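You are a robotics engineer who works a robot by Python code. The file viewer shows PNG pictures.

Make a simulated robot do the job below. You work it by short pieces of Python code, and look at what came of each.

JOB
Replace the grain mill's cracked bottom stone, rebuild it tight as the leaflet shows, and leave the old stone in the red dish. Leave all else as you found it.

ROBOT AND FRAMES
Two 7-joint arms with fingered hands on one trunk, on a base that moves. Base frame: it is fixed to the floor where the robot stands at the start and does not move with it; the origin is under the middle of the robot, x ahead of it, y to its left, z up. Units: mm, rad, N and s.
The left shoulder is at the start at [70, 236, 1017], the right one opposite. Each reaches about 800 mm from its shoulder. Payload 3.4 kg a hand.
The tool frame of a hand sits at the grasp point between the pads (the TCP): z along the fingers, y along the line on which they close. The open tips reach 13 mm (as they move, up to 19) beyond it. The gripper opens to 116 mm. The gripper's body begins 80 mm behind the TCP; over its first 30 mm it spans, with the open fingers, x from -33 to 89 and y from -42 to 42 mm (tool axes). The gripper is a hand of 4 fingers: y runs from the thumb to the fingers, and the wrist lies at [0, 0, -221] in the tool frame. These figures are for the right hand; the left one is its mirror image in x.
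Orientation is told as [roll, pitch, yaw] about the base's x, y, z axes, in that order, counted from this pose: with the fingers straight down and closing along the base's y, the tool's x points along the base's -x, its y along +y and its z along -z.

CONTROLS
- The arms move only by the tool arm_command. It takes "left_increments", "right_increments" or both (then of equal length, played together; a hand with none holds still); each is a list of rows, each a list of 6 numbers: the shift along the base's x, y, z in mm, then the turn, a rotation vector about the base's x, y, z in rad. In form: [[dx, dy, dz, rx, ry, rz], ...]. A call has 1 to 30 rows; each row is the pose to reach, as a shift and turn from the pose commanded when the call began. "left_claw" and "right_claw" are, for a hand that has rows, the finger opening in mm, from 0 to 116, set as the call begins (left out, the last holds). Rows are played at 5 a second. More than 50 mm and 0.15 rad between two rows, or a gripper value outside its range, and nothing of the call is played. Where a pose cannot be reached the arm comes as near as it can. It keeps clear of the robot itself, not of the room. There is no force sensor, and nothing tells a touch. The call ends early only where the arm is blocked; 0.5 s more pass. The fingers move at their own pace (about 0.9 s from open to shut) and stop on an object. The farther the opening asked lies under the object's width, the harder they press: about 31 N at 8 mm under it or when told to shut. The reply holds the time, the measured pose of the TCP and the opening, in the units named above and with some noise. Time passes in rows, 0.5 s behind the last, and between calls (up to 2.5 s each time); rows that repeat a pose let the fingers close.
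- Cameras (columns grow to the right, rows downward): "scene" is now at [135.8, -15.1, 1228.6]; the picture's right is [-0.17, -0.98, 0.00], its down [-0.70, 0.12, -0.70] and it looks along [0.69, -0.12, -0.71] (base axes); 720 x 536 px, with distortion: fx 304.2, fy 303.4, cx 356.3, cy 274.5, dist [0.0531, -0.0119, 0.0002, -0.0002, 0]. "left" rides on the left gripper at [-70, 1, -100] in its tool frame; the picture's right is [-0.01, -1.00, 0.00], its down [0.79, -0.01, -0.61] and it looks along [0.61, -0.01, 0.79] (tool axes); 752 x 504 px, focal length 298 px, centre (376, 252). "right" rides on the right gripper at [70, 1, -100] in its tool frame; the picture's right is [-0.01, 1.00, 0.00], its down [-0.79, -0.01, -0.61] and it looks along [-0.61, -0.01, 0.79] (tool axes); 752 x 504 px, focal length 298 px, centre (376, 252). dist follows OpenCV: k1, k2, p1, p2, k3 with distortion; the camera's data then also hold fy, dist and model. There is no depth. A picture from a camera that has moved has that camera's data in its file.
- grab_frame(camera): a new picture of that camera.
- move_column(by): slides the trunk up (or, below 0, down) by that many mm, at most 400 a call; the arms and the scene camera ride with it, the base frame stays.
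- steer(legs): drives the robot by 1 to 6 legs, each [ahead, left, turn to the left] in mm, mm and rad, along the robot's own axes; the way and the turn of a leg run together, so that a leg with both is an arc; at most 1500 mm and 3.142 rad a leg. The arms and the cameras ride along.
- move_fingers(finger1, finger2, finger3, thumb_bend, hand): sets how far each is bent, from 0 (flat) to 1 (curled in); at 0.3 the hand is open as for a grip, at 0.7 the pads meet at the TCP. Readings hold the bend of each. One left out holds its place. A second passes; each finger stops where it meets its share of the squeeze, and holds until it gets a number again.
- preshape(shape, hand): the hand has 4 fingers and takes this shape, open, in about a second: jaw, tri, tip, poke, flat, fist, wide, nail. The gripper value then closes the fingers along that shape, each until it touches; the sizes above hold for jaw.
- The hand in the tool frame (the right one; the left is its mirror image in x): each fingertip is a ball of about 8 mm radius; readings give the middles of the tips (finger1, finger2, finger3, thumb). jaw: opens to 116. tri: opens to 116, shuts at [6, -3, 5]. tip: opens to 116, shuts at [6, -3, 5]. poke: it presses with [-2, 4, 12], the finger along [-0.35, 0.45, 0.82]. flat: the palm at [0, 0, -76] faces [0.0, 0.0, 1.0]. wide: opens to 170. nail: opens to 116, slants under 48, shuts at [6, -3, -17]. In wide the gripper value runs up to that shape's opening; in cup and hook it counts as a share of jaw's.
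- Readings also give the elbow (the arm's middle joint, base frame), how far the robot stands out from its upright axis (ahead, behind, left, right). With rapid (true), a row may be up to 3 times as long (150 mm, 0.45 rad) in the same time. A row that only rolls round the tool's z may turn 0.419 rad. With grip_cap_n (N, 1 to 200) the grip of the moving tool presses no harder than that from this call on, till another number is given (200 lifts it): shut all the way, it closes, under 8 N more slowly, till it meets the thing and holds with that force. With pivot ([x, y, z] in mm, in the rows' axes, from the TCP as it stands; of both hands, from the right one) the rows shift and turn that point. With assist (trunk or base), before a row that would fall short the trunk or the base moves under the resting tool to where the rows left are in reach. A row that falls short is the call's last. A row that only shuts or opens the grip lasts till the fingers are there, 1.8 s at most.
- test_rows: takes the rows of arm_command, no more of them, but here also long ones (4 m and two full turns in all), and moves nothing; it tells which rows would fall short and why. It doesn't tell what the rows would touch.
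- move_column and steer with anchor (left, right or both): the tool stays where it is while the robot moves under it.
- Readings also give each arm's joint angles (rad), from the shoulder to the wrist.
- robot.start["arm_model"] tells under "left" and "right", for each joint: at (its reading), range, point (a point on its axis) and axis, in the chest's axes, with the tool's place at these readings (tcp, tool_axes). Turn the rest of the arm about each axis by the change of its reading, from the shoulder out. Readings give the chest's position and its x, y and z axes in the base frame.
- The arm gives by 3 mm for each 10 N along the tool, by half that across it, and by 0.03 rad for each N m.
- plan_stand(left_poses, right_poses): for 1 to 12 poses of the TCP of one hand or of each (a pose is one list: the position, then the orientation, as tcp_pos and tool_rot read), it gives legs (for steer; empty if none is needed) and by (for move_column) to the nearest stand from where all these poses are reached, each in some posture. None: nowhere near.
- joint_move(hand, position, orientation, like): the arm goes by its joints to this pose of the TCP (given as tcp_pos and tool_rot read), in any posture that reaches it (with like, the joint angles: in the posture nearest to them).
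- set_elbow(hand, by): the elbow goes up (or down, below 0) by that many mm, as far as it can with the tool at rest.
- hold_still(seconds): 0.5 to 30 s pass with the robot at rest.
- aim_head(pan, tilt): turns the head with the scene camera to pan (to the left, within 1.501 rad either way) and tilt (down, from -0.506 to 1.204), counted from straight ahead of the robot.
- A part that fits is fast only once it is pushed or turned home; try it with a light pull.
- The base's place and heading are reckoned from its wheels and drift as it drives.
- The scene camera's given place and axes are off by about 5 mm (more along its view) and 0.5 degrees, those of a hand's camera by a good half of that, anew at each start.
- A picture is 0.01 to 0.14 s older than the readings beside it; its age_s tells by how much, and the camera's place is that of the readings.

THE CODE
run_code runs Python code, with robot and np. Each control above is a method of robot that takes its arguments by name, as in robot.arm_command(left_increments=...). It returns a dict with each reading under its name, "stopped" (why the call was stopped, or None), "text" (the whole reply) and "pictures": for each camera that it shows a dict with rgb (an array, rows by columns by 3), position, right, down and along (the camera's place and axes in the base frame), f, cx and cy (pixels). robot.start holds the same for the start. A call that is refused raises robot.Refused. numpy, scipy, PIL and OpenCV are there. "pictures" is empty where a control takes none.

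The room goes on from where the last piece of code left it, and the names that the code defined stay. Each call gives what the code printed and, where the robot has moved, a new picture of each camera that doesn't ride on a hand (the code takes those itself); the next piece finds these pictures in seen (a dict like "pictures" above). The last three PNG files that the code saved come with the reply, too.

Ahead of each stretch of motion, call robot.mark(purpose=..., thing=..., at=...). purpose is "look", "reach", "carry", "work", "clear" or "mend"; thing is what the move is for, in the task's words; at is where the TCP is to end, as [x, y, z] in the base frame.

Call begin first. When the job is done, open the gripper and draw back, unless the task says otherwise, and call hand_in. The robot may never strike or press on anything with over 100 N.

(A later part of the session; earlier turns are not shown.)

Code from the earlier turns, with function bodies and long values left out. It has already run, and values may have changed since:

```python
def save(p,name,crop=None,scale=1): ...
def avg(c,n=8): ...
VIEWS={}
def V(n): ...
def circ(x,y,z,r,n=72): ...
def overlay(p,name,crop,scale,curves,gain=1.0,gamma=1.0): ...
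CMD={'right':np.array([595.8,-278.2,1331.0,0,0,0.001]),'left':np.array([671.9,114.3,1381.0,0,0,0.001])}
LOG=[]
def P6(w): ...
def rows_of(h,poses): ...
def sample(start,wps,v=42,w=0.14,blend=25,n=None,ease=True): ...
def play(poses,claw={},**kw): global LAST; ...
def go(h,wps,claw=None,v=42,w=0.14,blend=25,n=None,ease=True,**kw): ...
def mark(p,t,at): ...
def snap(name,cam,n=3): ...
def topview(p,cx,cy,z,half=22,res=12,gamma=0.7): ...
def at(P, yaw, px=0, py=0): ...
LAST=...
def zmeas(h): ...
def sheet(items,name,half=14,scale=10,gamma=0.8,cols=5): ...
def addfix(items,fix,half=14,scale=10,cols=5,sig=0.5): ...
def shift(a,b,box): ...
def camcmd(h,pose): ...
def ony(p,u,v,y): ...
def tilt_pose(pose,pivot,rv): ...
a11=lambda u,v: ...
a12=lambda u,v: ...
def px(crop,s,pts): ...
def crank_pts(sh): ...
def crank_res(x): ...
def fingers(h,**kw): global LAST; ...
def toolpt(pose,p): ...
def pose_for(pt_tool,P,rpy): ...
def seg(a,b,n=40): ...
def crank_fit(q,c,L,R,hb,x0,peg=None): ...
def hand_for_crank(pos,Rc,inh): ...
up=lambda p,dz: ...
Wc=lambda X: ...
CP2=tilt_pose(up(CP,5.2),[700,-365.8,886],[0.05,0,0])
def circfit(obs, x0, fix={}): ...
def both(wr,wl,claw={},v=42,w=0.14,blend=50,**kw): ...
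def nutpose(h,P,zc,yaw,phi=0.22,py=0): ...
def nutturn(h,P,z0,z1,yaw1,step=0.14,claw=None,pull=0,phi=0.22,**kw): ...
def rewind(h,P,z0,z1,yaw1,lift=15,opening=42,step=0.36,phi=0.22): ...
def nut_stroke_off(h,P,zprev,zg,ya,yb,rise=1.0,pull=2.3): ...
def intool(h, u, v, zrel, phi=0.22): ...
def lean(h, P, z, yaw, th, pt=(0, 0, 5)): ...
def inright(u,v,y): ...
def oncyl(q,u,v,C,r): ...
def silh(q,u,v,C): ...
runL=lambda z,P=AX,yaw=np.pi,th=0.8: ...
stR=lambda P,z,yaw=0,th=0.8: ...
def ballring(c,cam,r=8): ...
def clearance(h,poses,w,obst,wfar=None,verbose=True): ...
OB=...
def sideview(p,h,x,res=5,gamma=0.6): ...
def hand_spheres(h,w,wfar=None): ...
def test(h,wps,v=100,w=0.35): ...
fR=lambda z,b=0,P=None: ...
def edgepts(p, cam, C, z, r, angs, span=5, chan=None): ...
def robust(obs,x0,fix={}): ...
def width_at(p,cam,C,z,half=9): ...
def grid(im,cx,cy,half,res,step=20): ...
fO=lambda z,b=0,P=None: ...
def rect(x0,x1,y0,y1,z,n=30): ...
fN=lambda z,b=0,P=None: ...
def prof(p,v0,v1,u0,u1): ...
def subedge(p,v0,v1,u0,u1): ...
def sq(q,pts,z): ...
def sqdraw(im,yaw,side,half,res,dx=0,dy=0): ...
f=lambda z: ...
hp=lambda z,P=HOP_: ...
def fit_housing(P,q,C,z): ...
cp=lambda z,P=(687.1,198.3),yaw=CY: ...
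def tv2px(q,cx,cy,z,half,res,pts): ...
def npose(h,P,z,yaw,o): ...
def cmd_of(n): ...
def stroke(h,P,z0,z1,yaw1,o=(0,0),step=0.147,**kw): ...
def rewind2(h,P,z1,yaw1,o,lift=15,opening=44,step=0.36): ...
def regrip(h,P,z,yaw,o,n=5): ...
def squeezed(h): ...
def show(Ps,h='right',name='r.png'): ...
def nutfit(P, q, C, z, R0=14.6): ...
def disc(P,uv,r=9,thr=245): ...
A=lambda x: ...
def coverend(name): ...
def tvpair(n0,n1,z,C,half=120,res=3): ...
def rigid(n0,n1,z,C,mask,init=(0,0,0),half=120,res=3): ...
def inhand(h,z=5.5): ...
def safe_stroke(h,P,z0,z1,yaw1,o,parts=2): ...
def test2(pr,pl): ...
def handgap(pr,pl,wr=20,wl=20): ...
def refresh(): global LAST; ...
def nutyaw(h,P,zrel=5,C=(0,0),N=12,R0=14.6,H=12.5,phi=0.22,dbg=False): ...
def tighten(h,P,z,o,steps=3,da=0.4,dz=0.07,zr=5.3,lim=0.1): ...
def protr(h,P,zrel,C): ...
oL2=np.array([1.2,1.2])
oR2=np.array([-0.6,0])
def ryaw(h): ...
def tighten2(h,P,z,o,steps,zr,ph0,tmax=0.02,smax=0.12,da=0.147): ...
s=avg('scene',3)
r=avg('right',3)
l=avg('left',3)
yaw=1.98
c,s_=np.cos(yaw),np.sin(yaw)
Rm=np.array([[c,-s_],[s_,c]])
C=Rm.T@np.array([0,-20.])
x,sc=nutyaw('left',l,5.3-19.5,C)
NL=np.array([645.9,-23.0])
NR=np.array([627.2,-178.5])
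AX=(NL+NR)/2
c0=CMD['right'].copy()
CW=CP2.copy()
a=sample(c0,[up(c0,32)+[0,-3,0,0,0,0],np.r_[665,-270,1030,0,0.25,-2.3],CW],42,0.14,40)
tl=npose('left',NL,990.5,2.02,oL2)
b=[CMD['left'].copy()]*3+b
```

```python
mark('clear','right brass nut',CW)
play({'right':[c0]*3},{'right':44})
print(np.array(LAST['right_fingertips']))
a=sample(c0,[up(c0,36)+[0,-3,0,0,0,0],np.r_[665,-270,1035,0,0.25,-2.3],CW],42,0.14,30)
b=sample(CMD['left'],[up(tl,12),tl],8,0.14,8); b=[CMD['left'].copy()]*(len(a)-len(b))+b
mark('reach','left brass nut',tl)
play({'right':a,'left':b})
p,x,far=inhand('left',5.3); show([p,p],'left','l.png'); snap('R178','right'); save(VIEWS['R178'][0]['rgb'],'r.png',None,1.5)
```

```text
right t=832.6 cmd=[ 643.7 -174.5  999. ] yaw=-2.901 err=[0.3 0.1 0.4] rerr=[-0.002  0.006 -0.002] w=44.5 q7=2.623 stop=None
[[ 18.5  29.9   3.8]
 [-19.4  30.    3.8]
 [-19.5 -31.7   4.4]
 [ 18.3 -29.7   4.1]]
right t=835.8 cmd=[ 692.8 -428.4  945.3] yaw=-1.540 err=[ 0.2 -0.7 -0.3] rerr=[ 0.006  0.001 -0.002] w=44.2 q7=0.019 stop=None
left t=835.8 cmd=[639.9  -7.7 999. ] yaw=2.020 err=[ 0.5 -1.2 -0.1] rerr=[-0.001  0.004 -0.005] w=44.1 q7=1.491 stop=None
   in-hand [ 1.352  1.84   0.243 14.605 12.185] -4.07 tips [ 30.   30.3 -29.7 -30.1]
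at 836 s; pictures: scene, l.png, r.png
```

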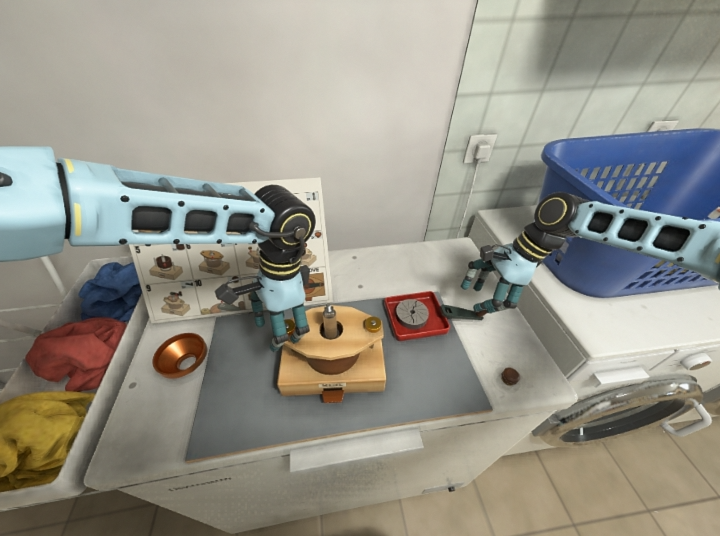

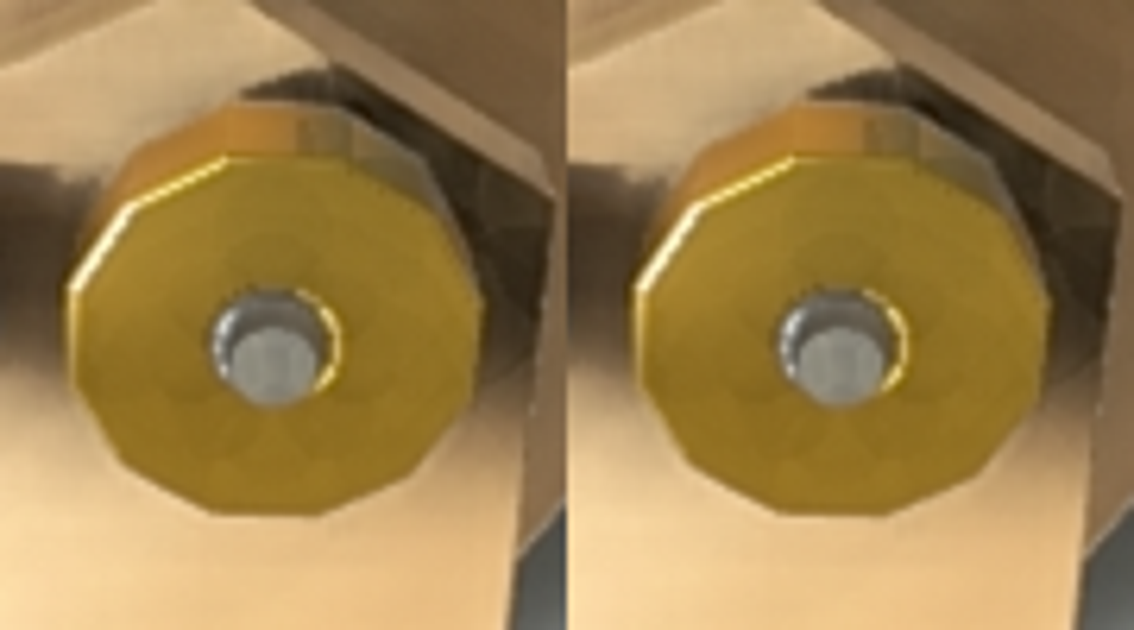

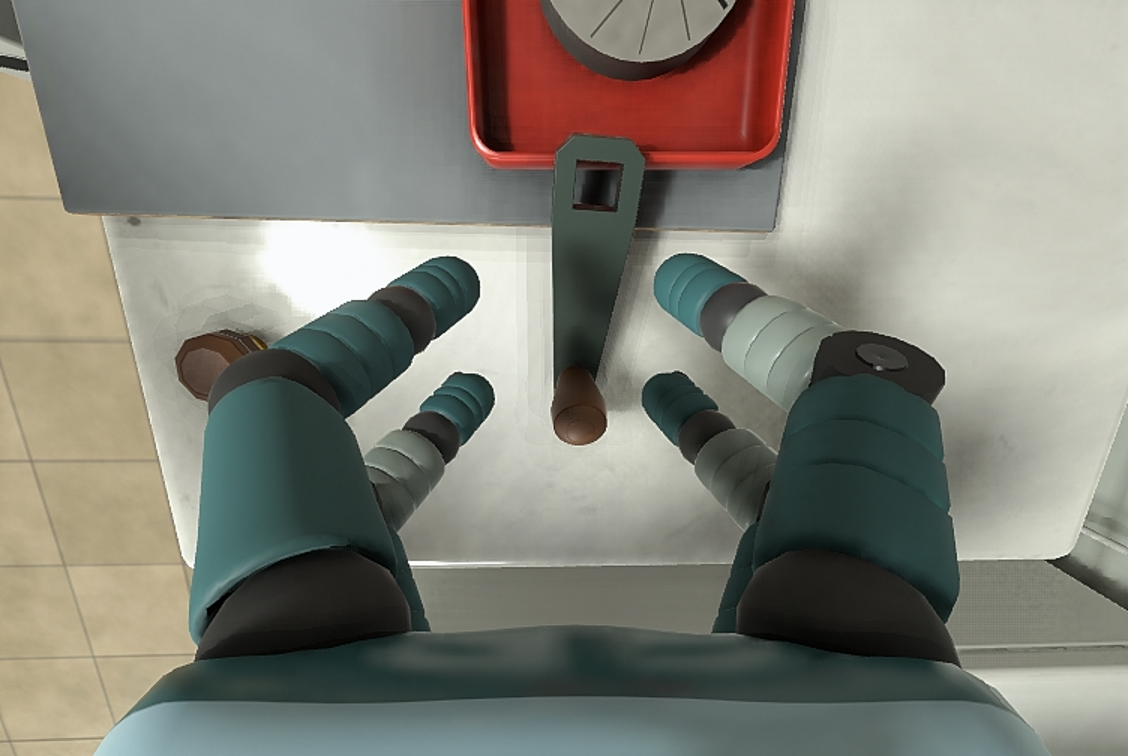

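```python
NL=np.array([645.4,-23.1]); AX=(NL+NR)/2
tl=npose('left',NL,990.5,2.02,oL2)
mark('work','left brass nut',tl)
play({'left':[tl]*7},{'left':0})
print(squeezed('left'))
p,x,far=inhand('left',5.3); show([p,p],'left','l.png'); print(np.array(LAST['left_fingertips']))
```

```text
left t=842.1 cmd=[639.4  -7.8 999. ] yaw=2.020 err=[ 0.9 -0.9 -0.6] rerr=[ 0.001  0.004 -0.007] w=12.0 q7=1.489 stop=None
True
   in-hand [ 0.825  1.663  0.253 14.63  12.365] -4.0 tips [  8.3  19.3 -17.   -1.5]
[[-19.    8.3   1.7]
 [ 19.1  19.3   3.6]
 [ 19.1 -17.    3.5]
 [-18.9  -1.5   1.2]]
at 843 s; pictures: scene, l.png
```

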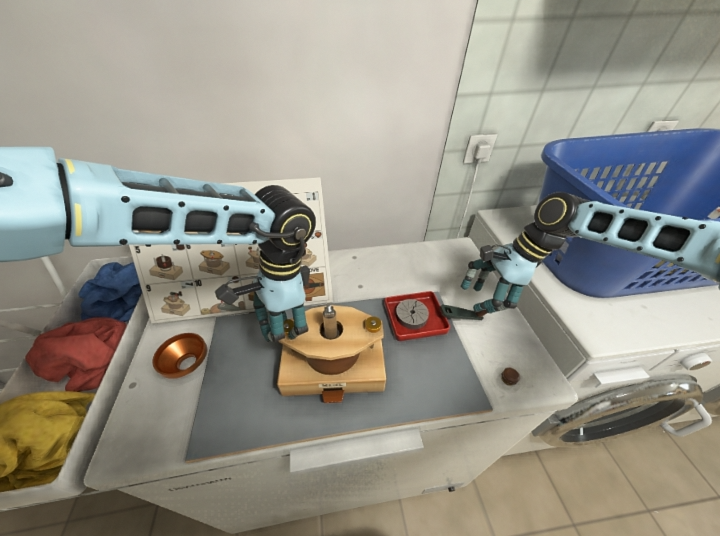

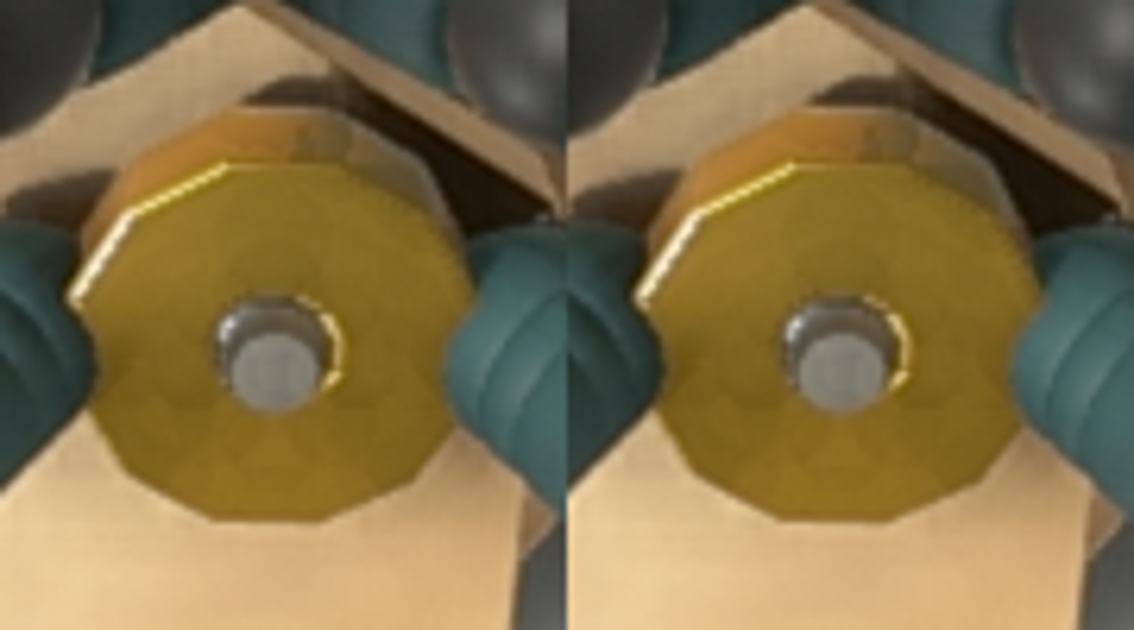

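```python
ph0=x[2]
mark('work','left brass nut',npose('left',NL,990.4,1.0,oL2))
pics=tighten2('left',NL,990.5,oL2,4,5.3,ph0,tmax=0.012,smax=0.11)
show(pics,'left','l.png')
```

```text
left t=843.7 cmd=[641.7  -7.1 999. ] yaw=1.873 err=[ 0.5  0.1 -0.2] rerr=[0.003 0.004 0.003] w=11.9 q7=1.382 stop=None
   in-hand [ 0.892  1.404  0.32  14.623 12.346] -4.02 tips [  8.3  19.6 -17.   -1.5]
   lag 0.067 torque~ 0.07
left t=845.7 cmd=[644.1  -6.8 999. ] yaw=1.726 err=[ 0.7 -1.1  0.4] rerr=[0.003 0.002 0.011] w=11.9 q7=1.269 stop=None
   in-hand [ 1.805  1.545  0.434 14.638 12.245] -4.02 tips [  8.3  19.6 -17.   -1.5]
   lag 0.181 torque~ 0.37
at 846 s; pictures: scene, l.png
```

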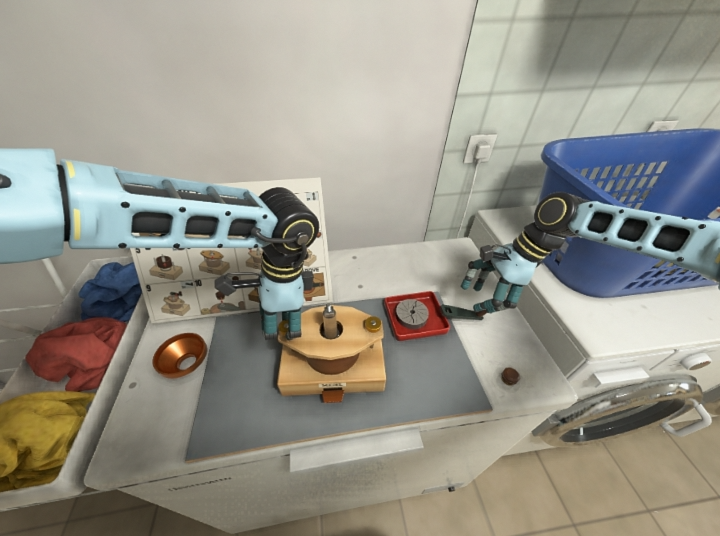

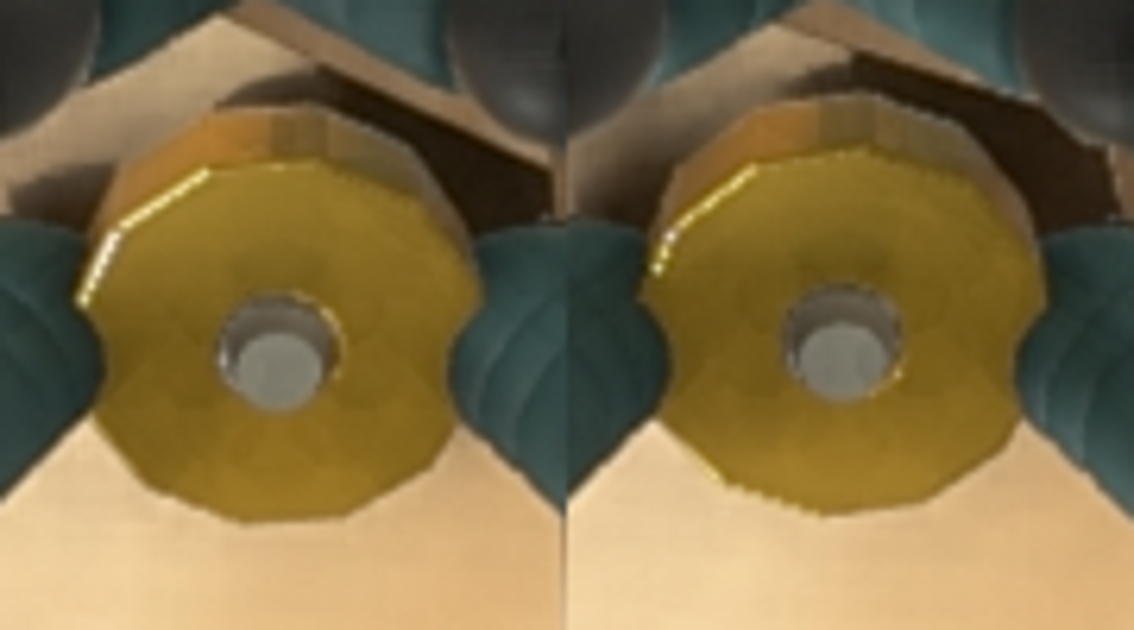

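```python
for i in range(len(LOG)-30,len(LOG)):
    c,r_=LOG[i]
    for h in ('right','left'):
        if r_[h+'_gripper_width']<20:
            print(i,r_['clock'],h,round(c[h][5],3),'ryaw',round((r_[h+'_tool_rot'][2]-c[h][5]+np.pi)%(2*np.pi)-np.pi,3),np.array(r_[h+'_fingertips'])[:,1],(np.array(r_[h+'_tcp_pos'])-c[h][:3]).round(1))
for n in ['L55','L56','L57','L58','L59','L60']:
    try: print(n,cmd_of(n))
    except Exception as e: print(n,e)
```

```text
240 792.8 right -0.11 ryaw 0.0 [  7.5  18.6 -20.5  -1.9] [0.5 0.3 0.7]
240 792.8 left 1.08 ryaw 0.0 [  6.4  20.3 -17.3  -3.3] [-0.  -0.2  0.6]
241 795.2 right -0.11 ryaw 0.0 [  7.5  18.6 -20.5  -1.9] [0.5 0.3 0.7]
241 795.2 left 0.68 ryaw -0.003 [  6.4  20.3 -17.3  -3.3] [ 0.7 -0.9  1. ]
242 797.6 right -0.11 ryaw 0.0 [  7.5  18.6 -20.5  -1.9] [0.5 0.3 0.7]
242 797.6 left 0.28 ryaw 0.006 [  6.4  20.3 -17.3  -3.3] [0.3 0.8 0.4]
243 799.9 right -0.11 ryaw 0.0 [  7.5  18.6 -20.5  -1.9] [0.5 0.2 0.7]
243 799.9 left -0.12 ryaw 0.003 [  6.4  20.3 -17.3  -3.3] [-0.2 -0.6 -0.1]
244 802.2 right -0.11 ryaw 0.0 [  7.5  18.6 -20.5  -1.9] [0.4 0.2 0.7]
244 802.2 left -0.52 ryaw 0.003 [  6.4  20.3 -17.3  -3.3] [-1.1 -0.5  1.2]
245 804.6 right -0.11 ryaw 0.0 [  7.5  18.6 -20.5  -1.9] [0.4 0.2 0.7]
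245 804.6 left -0.92 ryaw 0.007 [  6.4  20.3 -17.3  -3.3] [-0.   0.5  0.9]
246 807.2 right -0.11 ryaw 0.0 [ 9.8  0.  -8.7  3.2] [0.4 1.4 1.2]
246 807.2 left -1.32 ryaw 0.001 [  7.1  15.  -15.6   5. ] [-0.4 -1.6  1.3]
247 814.2 right -0.11 ryaw -0.006 [ 7.9 -4.5 -6.   5.2] [-0.  -0.8 -0.1]
247 814.2 left -1.32 ryaw 0.003 [  8.3  15.  -15.6   4.9] [-0.5 -1.5  1.2]
251 822.3 right -0.99 ryaw 0.002 [  7.1  17.  -20.   -2.1] [0.  0.  0.4]
252 823.0 right -1.137 ryaw 0.003 [  7.1  17.  -20.   -2.1] [ 0.1 -0.2 -0. ]
253 823.6 right -1.284 ryaw 0.007 [  7.1  17.  -20.   -2.1] [1.6 0.9 0.6]
254 824.3 right -1.431 ryaw 0.006 [  7.1  17.  -20.   -2.1] [ 0.8 -0.5  0.3]
255 824.9 right -1.578 ryaw 0.009 [  8.1  14.8 -18.1   3. ] [ 0.4 -0.3  0.1]
256 825.5 right -1.725 ryaw 0.007 [  8.1  14.8 -18.1   3. ] [ 0.5 -0.1  0.6]
257 826.2 right -1.872 ryaw 0.012 [  8.1  14.8 -18.1   3. ] [-0.1 -1.   0.6]
258 826.8 right -2.019 ryaw 0.007 [  8.1  14.8 -18.1   3. ] [ 0.1 -0.7  1.4]
259 827.5 right -2.166 ryaw 0.014 [  8.1  14.8 -18.1   3. ] [ 0.2 -1.4 -0.3]
260 828.2 right -2.313 ryaw 0.008 [  8.1  14.8 -18.1   3. ] [ 0.1 -1.1  0. ]
261 828.9 right -2.46 ryaw 0.009 [  8.1  14.6 -18.1   3. ] [-0.3 -1.9  0.2]
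262 829.5 right -2.607 ryaw 0.012 [  8.1  14.6 -18.1   3. ] [-0.7 -2.1  0.5]
263 830.2 right -2.754 ryaw 0.011 [  8.1  14.6 -16.4   3. ] [-0.2 -0.   0.5]
264 830.9 right -2.901 ryaw 0.013 [  8.1  16.9 -16.4   3. ] [-0.3 -0.5  0.3]
267 842.1 left 2.02 ryaw -0.008 [  8.3  19.3 -17.   -1.5] [ 0.9 -0.9 -0.6]
268 843.7 left 1.873 ryaw 0.002 [  8.3  19.6 -17.   -1.5] [ 0.5  0.1 -0.2]
269 845.7 left 1.726 ryaw 0.011 [  8.3  19.6 -17.   -1.5] [ 0.7 -1.1  0.4]
L55 [637.5884  -8.996  999.5379   0.      -0.22    -2.15  ]
L56 [637.5884  -8.996  999.5379   0.      -0.22    -2.15  ]
L57 [ 632.591    -4.8366 1000.5379    0.       -0.22      3.75  ]
L58 [631.1639  -4.0038 999.7379   0.      -0.22     3.7   ]
L59 [ 635.3002   18.2946 1005.1379    0.       -0.22      2.3   ]
L60 [ 635.3002   18.2946 1026.5379    0.       -0.22      2.3   ]
at 846 s; pictures: none, as the robot has not moved
```

```python
pn=snap('L179','left',6)
def nutview(h,P,zrel,x,half=17,res=16):
    q=camcmd(h,nutpose(h,(0,0),0,0)); q=dict(q,rgb=P['rgb'])
    return topview(q,x[0],x[1],zrel,half,res,0.8)
outs=[]
for n,zr in (('L55',4.8),('L56',4.8),('L179',5.3)):
    P=VIEWS[n][0]; x,sc=nutyaw('left',P,zr,(1,1)); print(n,x,sc)
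    outs.append(nutview('left',P,zr,x,8,24))
save(np.hstack(outs),'l.png',None,1)
```

```text
L55 [ 1.146 -0.131  0.14  14.603 11.378] -3.52
L56 [ 0.566 -0.006  0.057 14.637 12.306] -3.51
L179 [ 1.8    1.545  0.434 14.634 12.25 ] -4.04
at 850 s; pictures: l.png
```

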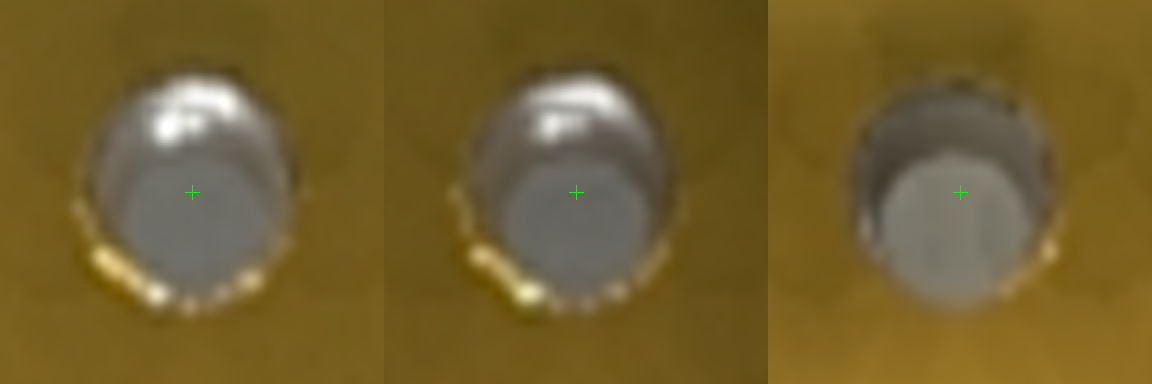

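```python
for n in ['R45','R46','R47','R48','R173','R175','R176']:
    try: print(n,cmd_of(n))
    except Exception as e: print(n,e)
VIEWS['R177']=(r,'right',2)
outs=[]
for n,zr in (('R46',4.8),('R47',4.8),('R177',5.3)):
    P=VIEWS[n][0]; x,sc=nutyaw('right',P,zr,(-1,0.5)); print(n,x,sc)
    outs.append(nutview('right',P,zr,x,8,24))
save(np.hstack(outs),'l.png',None,1)
```

```text
R45 [ 662.3402 -152.97    999.5379    0.        0.22     -3.3   ]
R46 [ 662.3402 -152.97    999.5379    0.        0.22     -3.3   ]
R47 [ 652.1475 -134.1604  999.7379    0.        0.22     -1.99  ]
R48 [ 657.3397 -162.6935 1000.8379    0.        0.22      2.35  ]
R173 [ 625.0297 -235.8216 1038.5379    0.        0.22     -0.55  ]
R175 [ 628.337  -175.737   998.6379    0.        0.22     -0.11  ]
R176 [ 628.337  -174.937  1021.6379    0.        0.22     -0.11  ]
R46 [ 0.016  0.73   0.272 14.422 11.149] -4.08
R47 [ 0.572  0.565  0.264 14.575 12.113] -3.9
R177 [-1.633 -0.844  0.343 14.405 10.835] -4.21
at 850 s; pictures: l.png
```

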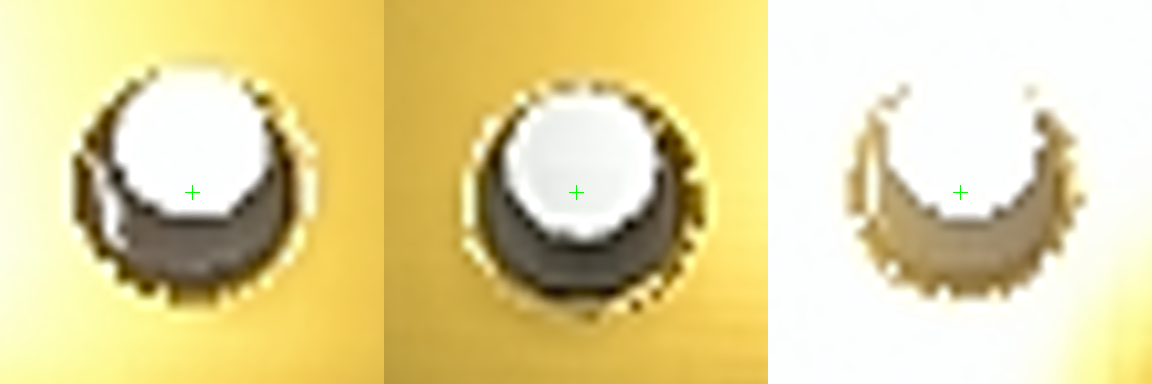

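```python
p,x,far=inhand('left',5.3)
y1=CMD['left'][5]+(x[2]-0.19); print(y1)
c0=CMD['left'].copy()
mark('work','left brass nut',npose('left',NL,990.5,y1,oL2))
y0=c0[5]
play({'left':[c0,c0]+[npose('left',NL,990.5,y0+(y1-y0)*k,oL2) for k in (0.5,1)]},{'left':44})
p,x,far=inhand('left',5.3); show([p,p],'left','l.png')
```

```text
in-hand [ 1.797  1.544  0.437 14.639 12.247] -3.98 tips [  8.3  19.6 -17.   -1.5]
1.9729999999999999
left t=854.3 cmd=[640.1  -7.6 999. ] yaw=1.973 err=[-0.4 -0.6  1.8] rerr=[-0.002  0.008 -0.001] w=45.2 q7=1.456 stop=None
   in-hand [ 1.288  1.449  0.212 14.582 11.93 ] -4.01 tips [ 30.4  32.3 -31.1 -29.9]
at 854 s; pictures: scene, l.png
```

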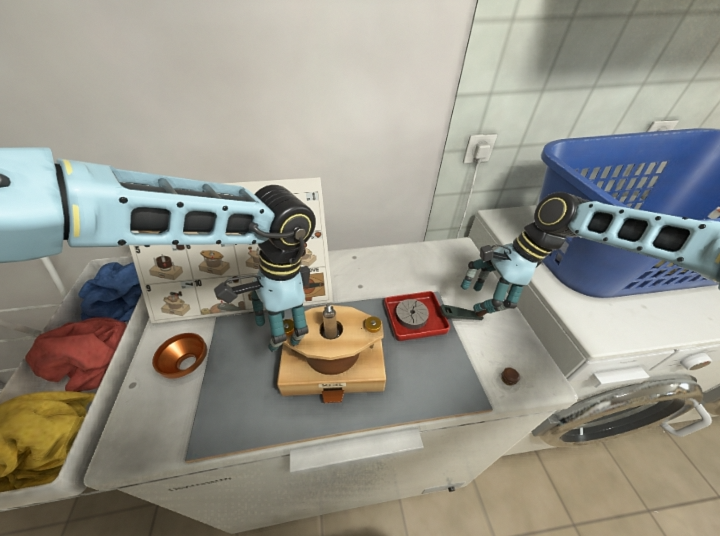

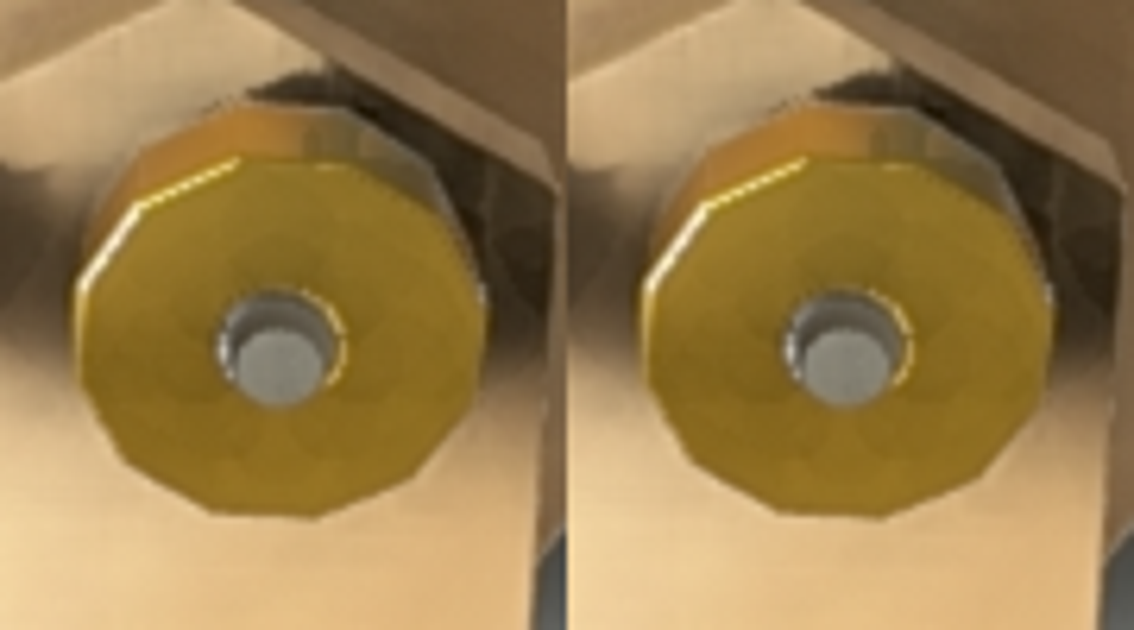

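```python
tl=npose('left',NL,989.7,CMD['left'][5],oL2)
play({'left':[tl]*7},{'left':0})
print(squeezed('left'))
p,x,far=inhand('left',6.1); ph0=x[2]
if squeezed('left') and -3<far<1:
    pics=tighten2('left',NL,989.7,oL2,5,6.1,ph0,tmax=0.016,smax=0.13)
    show([p]+pics,'left','l.png')
```

```text
left t=860.7 cmd=[640.1  -7.6 998.2] yaw=1.973 err=[ 0.7 -0.6  0.1] rerr=[ 0.    -0.003 -0.004] w=8.8 q7=1.464 stop=None
True
   in-hand [ 1.253  2.01   0.229 14.581 11.998] -3.97 tips [  3.4  21.1 -19.   -5.5]
left t=862.7 cmd=[642.4  -7.  998.2] yaw=1.826 err=[-0.1  2.   1.5] rerr=[ 0.007 -0.005  0.016] w=12.1 q7=1.365 stop=None
   in-hand [-1.144  2.01   0.341 14.586 11.997] -3.98 tips [  5.1  20.7 -19.3   2.9]
   lag 0.112 torque~ 0.6
at 863 s; pictures: scene, l.png
```

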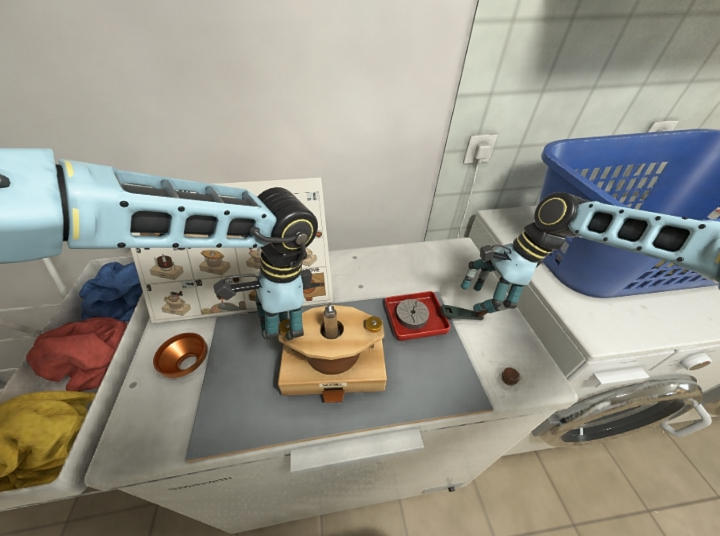

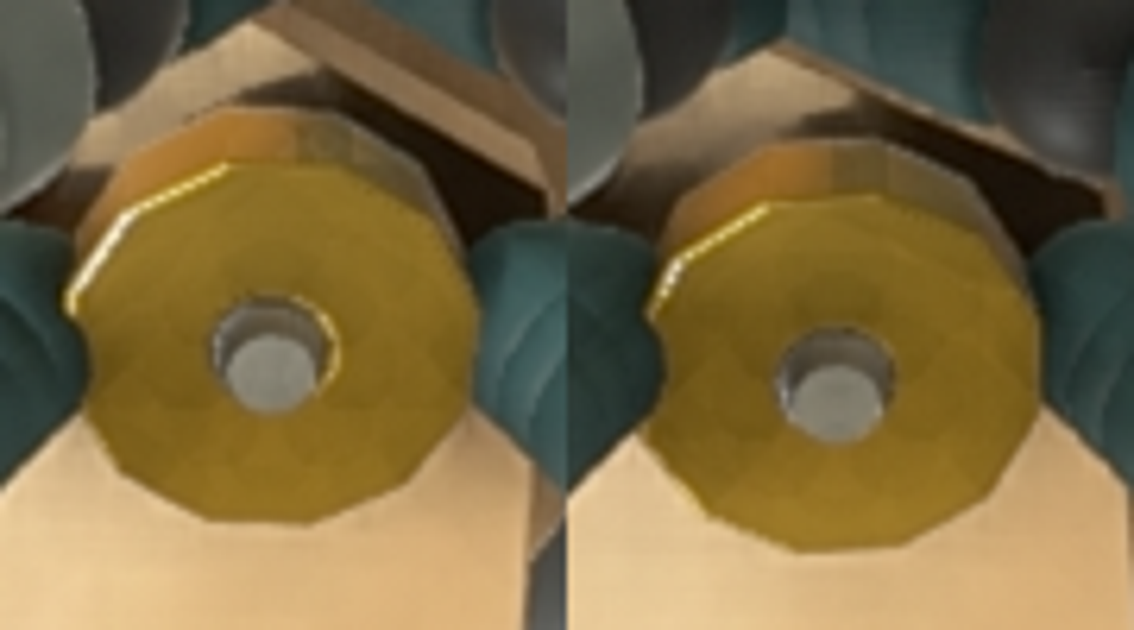

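```python
S=snap('S180','scene',4)
for n in ['L39','L40','L41','L42','L43','L44']:
    try: print(n,cmd_of(n))
    except Exception as e: print(n,e)
q=V('S180')
E=edgepts(S,q,(688.5,198.4),898,46.6,np.linspace(0,2*np.pi,60),4)
print(robust([(q,E)],(688,198,898,46.6),{'z':898}))
overlay(q,'s.png',(130,310,230,400),9,[circ(688.5,198.4,898,46.6)])
save(np.hstack([VIEWS['L40'][0]['rgb'],VIEWS['L41'][0]['rgb']]),'l.png',None,1)
```

```text
L39 [ 645.8  -71.  1100.     0.     0.     0. ]
L40 [ 646.2  -70.6 1019.     0.     0.     0. ]
L41 [ 646.2  -70.6 1019.     0.     0.     0. ]
L42 [ 646.2  -70.6 1110.     0.     0.     0. ]
L43 [690. 200. 898.   0.   0.   0.]
L44 [690.  200.  895.4   0.    0.    0. ]
(array([690.18, 197.99, 898.  ,  48.1 ]), np.float64(0.81), [22])
at 866 s; pictures: s.png, l.png
```

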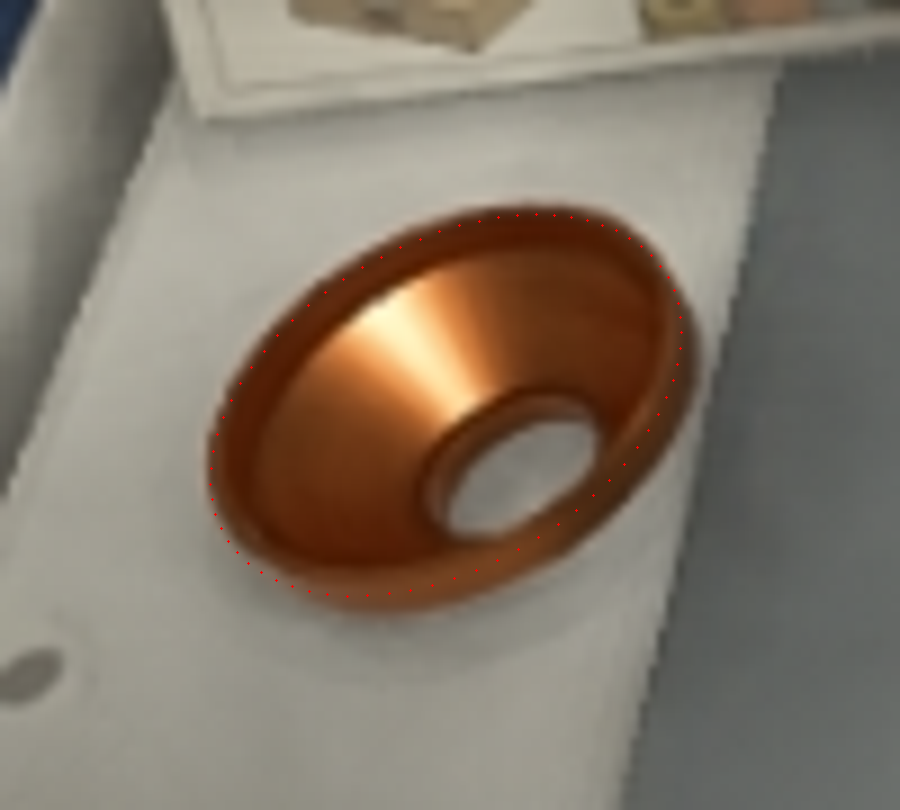

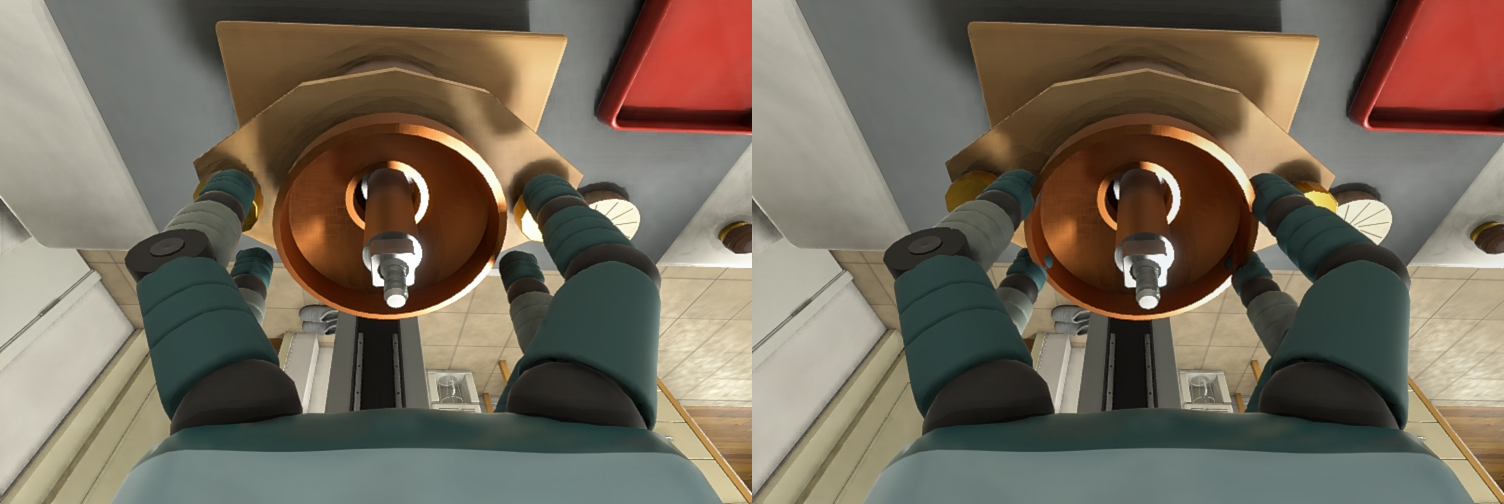

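```python
c0=CMD['left'].copy()
HW=P6((689.8,199.2,940,0))
a=sample(c0,[up(c0,38)+[0,4,0,0,0,0],np.r_[668,110,1035,0,-0.1,0.9],up(HW,35),HW],42,0.14,30)
print(len(a)); OB['leaflet']=(775,900,-30,300,1100); clearance('left',a[4:],104,{k:OB[k] for k in ('spindle','sleeve','nutL','hopper','leaflet','cover')})
clearance('left',a[:5],44,{k:OB[k] for k in ('spindle','sleeve','nutL','cover')})
r_=robot.test_rows(left_increments=rows_of('left',a)); print(r_['text'].split('\n')[0])
```

```text
17
   spindle (107.1, 0, [49.0, -14.0, -96.0])
   sleeve (109.5, 0, [49.0, -14.0, -96.0])
   nutL (64.5, 0, [19.0, -60.0, 5.0])
   hopper (30.9, 12, [19.0, -60.0, 5.0])
   leaflet (-5.8, 11, [-82.0, -14.0, -108.0])
   cover (48.2, 0, [19.0, -60.0, 5.0])
   spindle (45.8, 0, [49.0, 14.0, -96.0])
   sleeve (44.9, 0, [19.0, 44.0, -50.0])
   nutL (9.9, 0, [19.0, 30.0, 5.0])
   cover (17.8, 0, [19.0, 30.0, 5.0])
every row is in reach
at 868 s; pictures: scene
```

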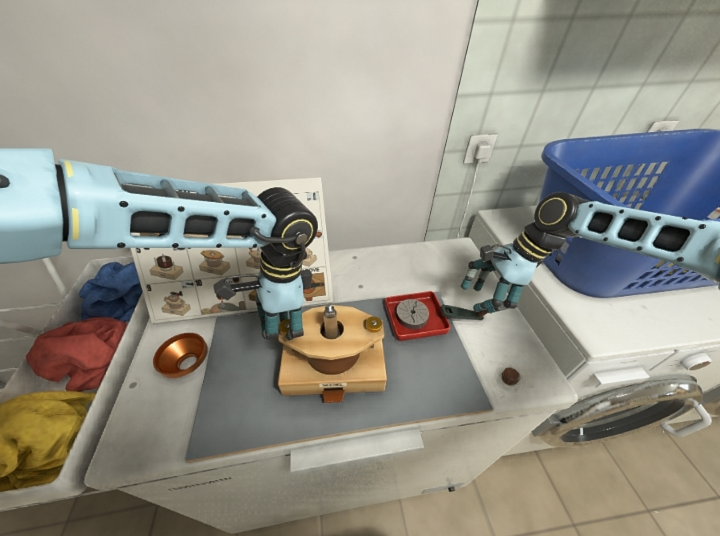

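```python
OB.pop('leaflet')
mark('clear','left brass nut',up(c0,38))
play({'left':[c0]*2},{'left':50})
mark('reach','hopper',HW)
play({'left':a},{'left':106})
p=snap('L181','left'); q=camcmd('left',CMD['left']); q=dict(q,rgb=p['rgb'])
E=edgepts(p,q,(689,198.4),898.5,46.6,np.linspace(0.9*np.pi/2,3.1*np.pi/2,60),5)
f=robust([(q,E)],(688,198,898,46.6),{'r':46.6}); print(f)
overlay(q,'l.png',(250,80,520,330),4,[circ(*f[0])])
```

```text
left t=870.5 cmd=[642.4  -7.  998.2] yaw=1.826 err=[-0.1 -1.4  1.4] rerr=[-0.006  0.007 -0.   ] w=50.8 q7=1.342 stop=None
left t=874.5 cmd=[689.8 199.2 940. ] yaw=0.000 err=[-0.4  0.  -0.5] rerr=[-0.002 -0.003 -0.001] w=106.2 q7=-0.941 stop=None
(array([689.72, 199.5 , 899.36,  46.6 ]), np.float64(0.61), [43])
at 874 s; pictures: scene, l.png
```

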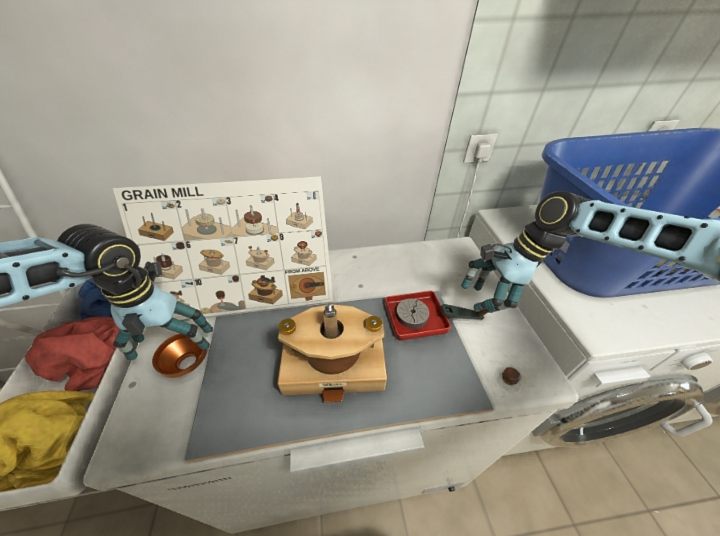

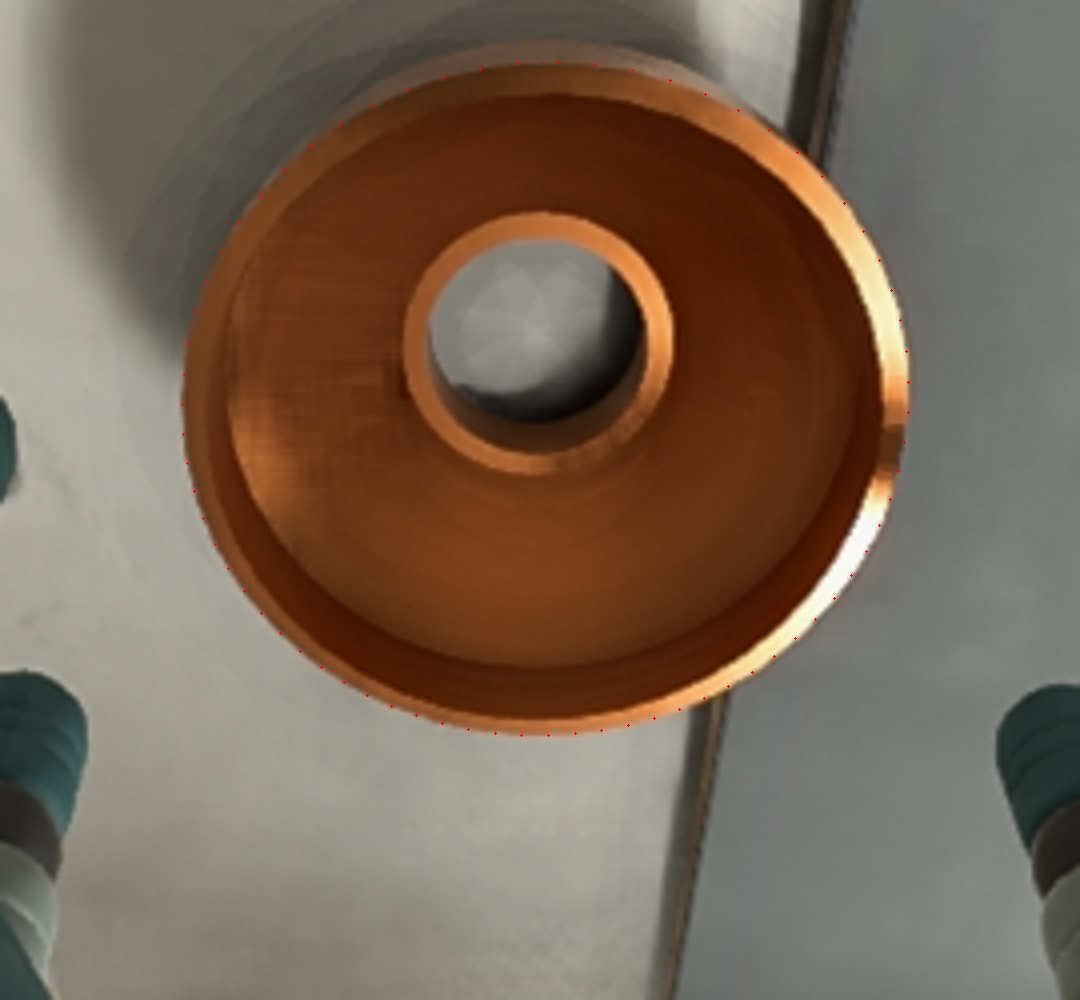

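```python
def hop_fit(name,C,z):
    p=VIEWS[name][0]; q=dict(camcmd('left',cmd_of(name)),rgb=p['rgb'])
    E=edgepts(p,q,C,z,46.6,np.linspace(0.9*np.pi/2,3.1*np.pi/2,60),5)
    return robust([(q,E)],(C[0],C[1],z,46.6),{'r':46.6}),q
for n,C,z in (('L40',(646,-71),1022),('L41',(646,-71),1022),('L42',(646,-71),1113),('L44',(690,200),899)):
    print(n,cmd_of(n)[:3],hop_fit(n,C,z)[0])
HG=P6((689.8,199.6,896,0))
mark('reach','hopper',HG)
go('left',[HG],v=16)
play({'left':[HG]*3},{'left':73})
print(np.array(LAST['left_fingertips']))
p=snap('L182','left'); f,q=hop_fit('L182',(689.7,199.5),899); print(f)
overlay(q,'l.png',(200,60,580,360),3,[circ(*f[0])])
```

```text
L40 [ 646.2  -70.6 1019. ] (array([ 645.48,  -70.65, 1021.3 ,   46.6 ]), np.float64(0.39), [34])
L41 [ 646.2  -70.6 1019. ] (array([ 649.39,  -70.47, 1021.96,   46.6 ]), np.float64(1.05), [19])
L42 [ 646.2  -70.6 1110. ] (array([ 649.4 ,  -70.33, 1112.89,   46.6 ]), np.float64(1.48), [19])
L44 [690.  200.  895.4] (array([689.57, 200.81, 899.08,  46.6 ]), np.float64(0.67), [32])
left t=875.8 cmd=[689.8 199.6 896. ] yaw=0.000 err=[ 1.8 -1.  -0.5] rerr=[-0.002 -0.001 -0.001] w=106.2 q7=-0.946 stop=None
left t=877.6 cmd=[689.8 199.6 896. ] yaw=0.000 err=[ 1.9 -0.9 -0.4] rerr=[-0.002 -0.003 -0.001] w=78.6 q7=-0.946 stop=None
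[[-19.4  46.7   5. ]
 [ 19.3  48.3   5. ]
 [ 18.9 -47.1   5.5]
 [-19.3 -45.3   5.4]]
(array([689.43, 200.34, 898.57,  46.6 ]), np.float64(0.65), [41])
at 878 s; pictures: scene, l.png
```

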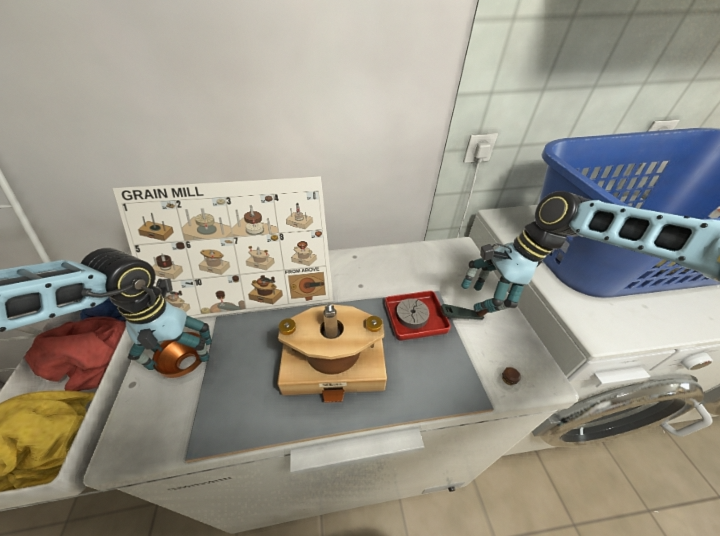

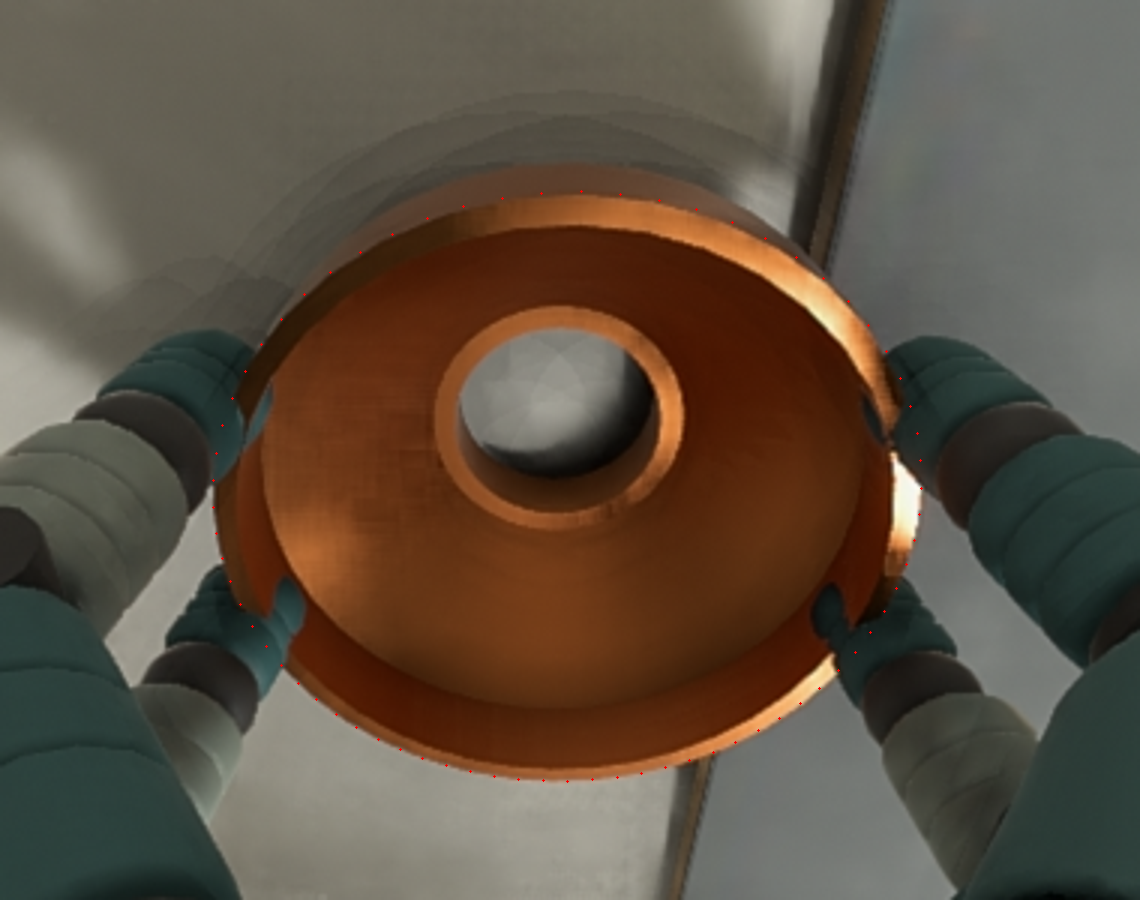

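```python
S=snap('S182','scene',5); q=V('S182')
overlay(q,'s.png',(270,290,400,360),9,[circ(*NL,995.5,14.5,24),circ(*NR,995.5,14.5,24),circ(*AX,981,21.5,36),circ(*AX,1052.5,4,12)])
print(AX)
```

```text
[ 636.3 -100.8]
at 878 s; pictures: s.png
```

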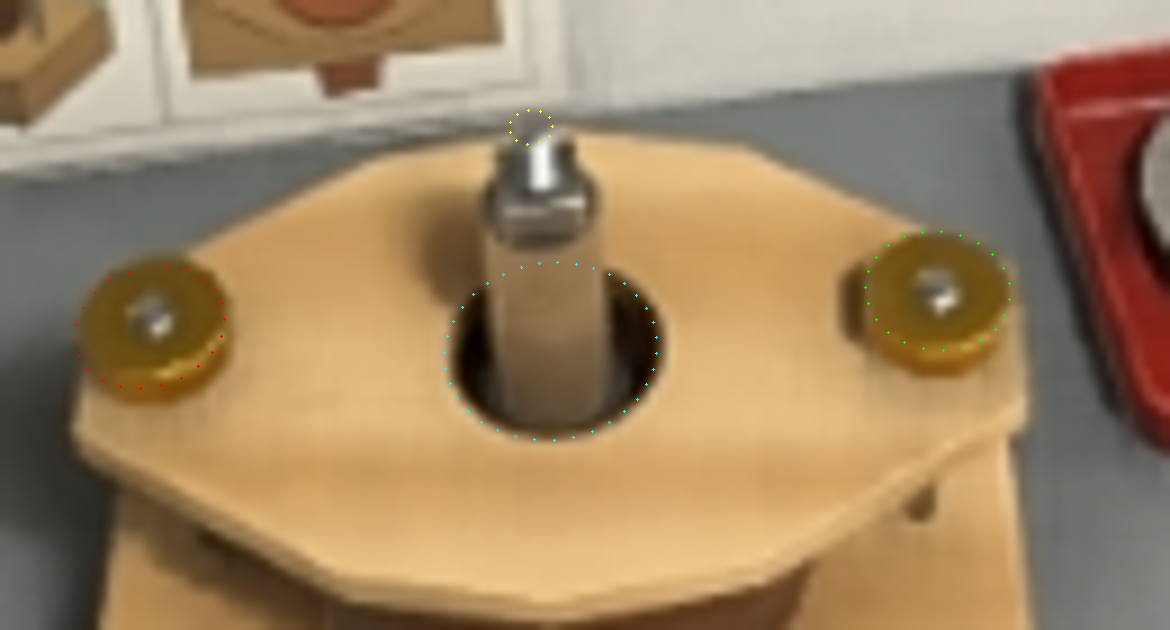

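```python
H1=P6((637.3,-102.3,1112,0))
mark('carry','hopper',(637.3,-102.3,1019))
a=sample(CMD['left'],[up(HG,70),P6((665,90,1085,0)),P6((645,-30,1122,0)),H1],42,0.14,40)
print(np.array(a)[:,:3].round())
play({'left':a})
p=snap('L183','left',4); f,q=hop_fit('L183',(637,-101.6),1114.6); print(f)
overlay(q,'l.png',(270,100,510,330),4.5,[circ(*f[0]),circ(637,-101.5,1052.5,4,16),circ(637,-101.5,981,21.5,48),circ(637,-101.5,1030,11.3,36)],gamma=0.8)
```

```text
[[ 690.  200.  913.]
 [ 690.  198.  945.]
 [ 687.  185.  980.]
 [ 681.  161. 1008.]
 [ 675.  135. 1036.]
 [ 669.  110. 1063.]
 [ 663.   79. 1085.]
 [ 657.   45. 1099.]
 [ 652.    9. 1110.]
 [ 646.  -27. 1118.]
 [ 641.  -65. 1117.]
 [ 638.  -91. 1114.]
 [ 637. -102. 1112.]]
left t=881.4 cmd=[ 637.3 -102.3 1112. ] yaw=0.000 err=[ 0.  -0.4 -0.9] rerr=[-0.002 -0.003 -0.001] w=78.6 q7=-0.403 stop=None
(array([ 639.22, -101.61, 1114.18,   46.6 ]), np.float64(1.09), [23])
at 881 s; pictures: scene, l.png
```

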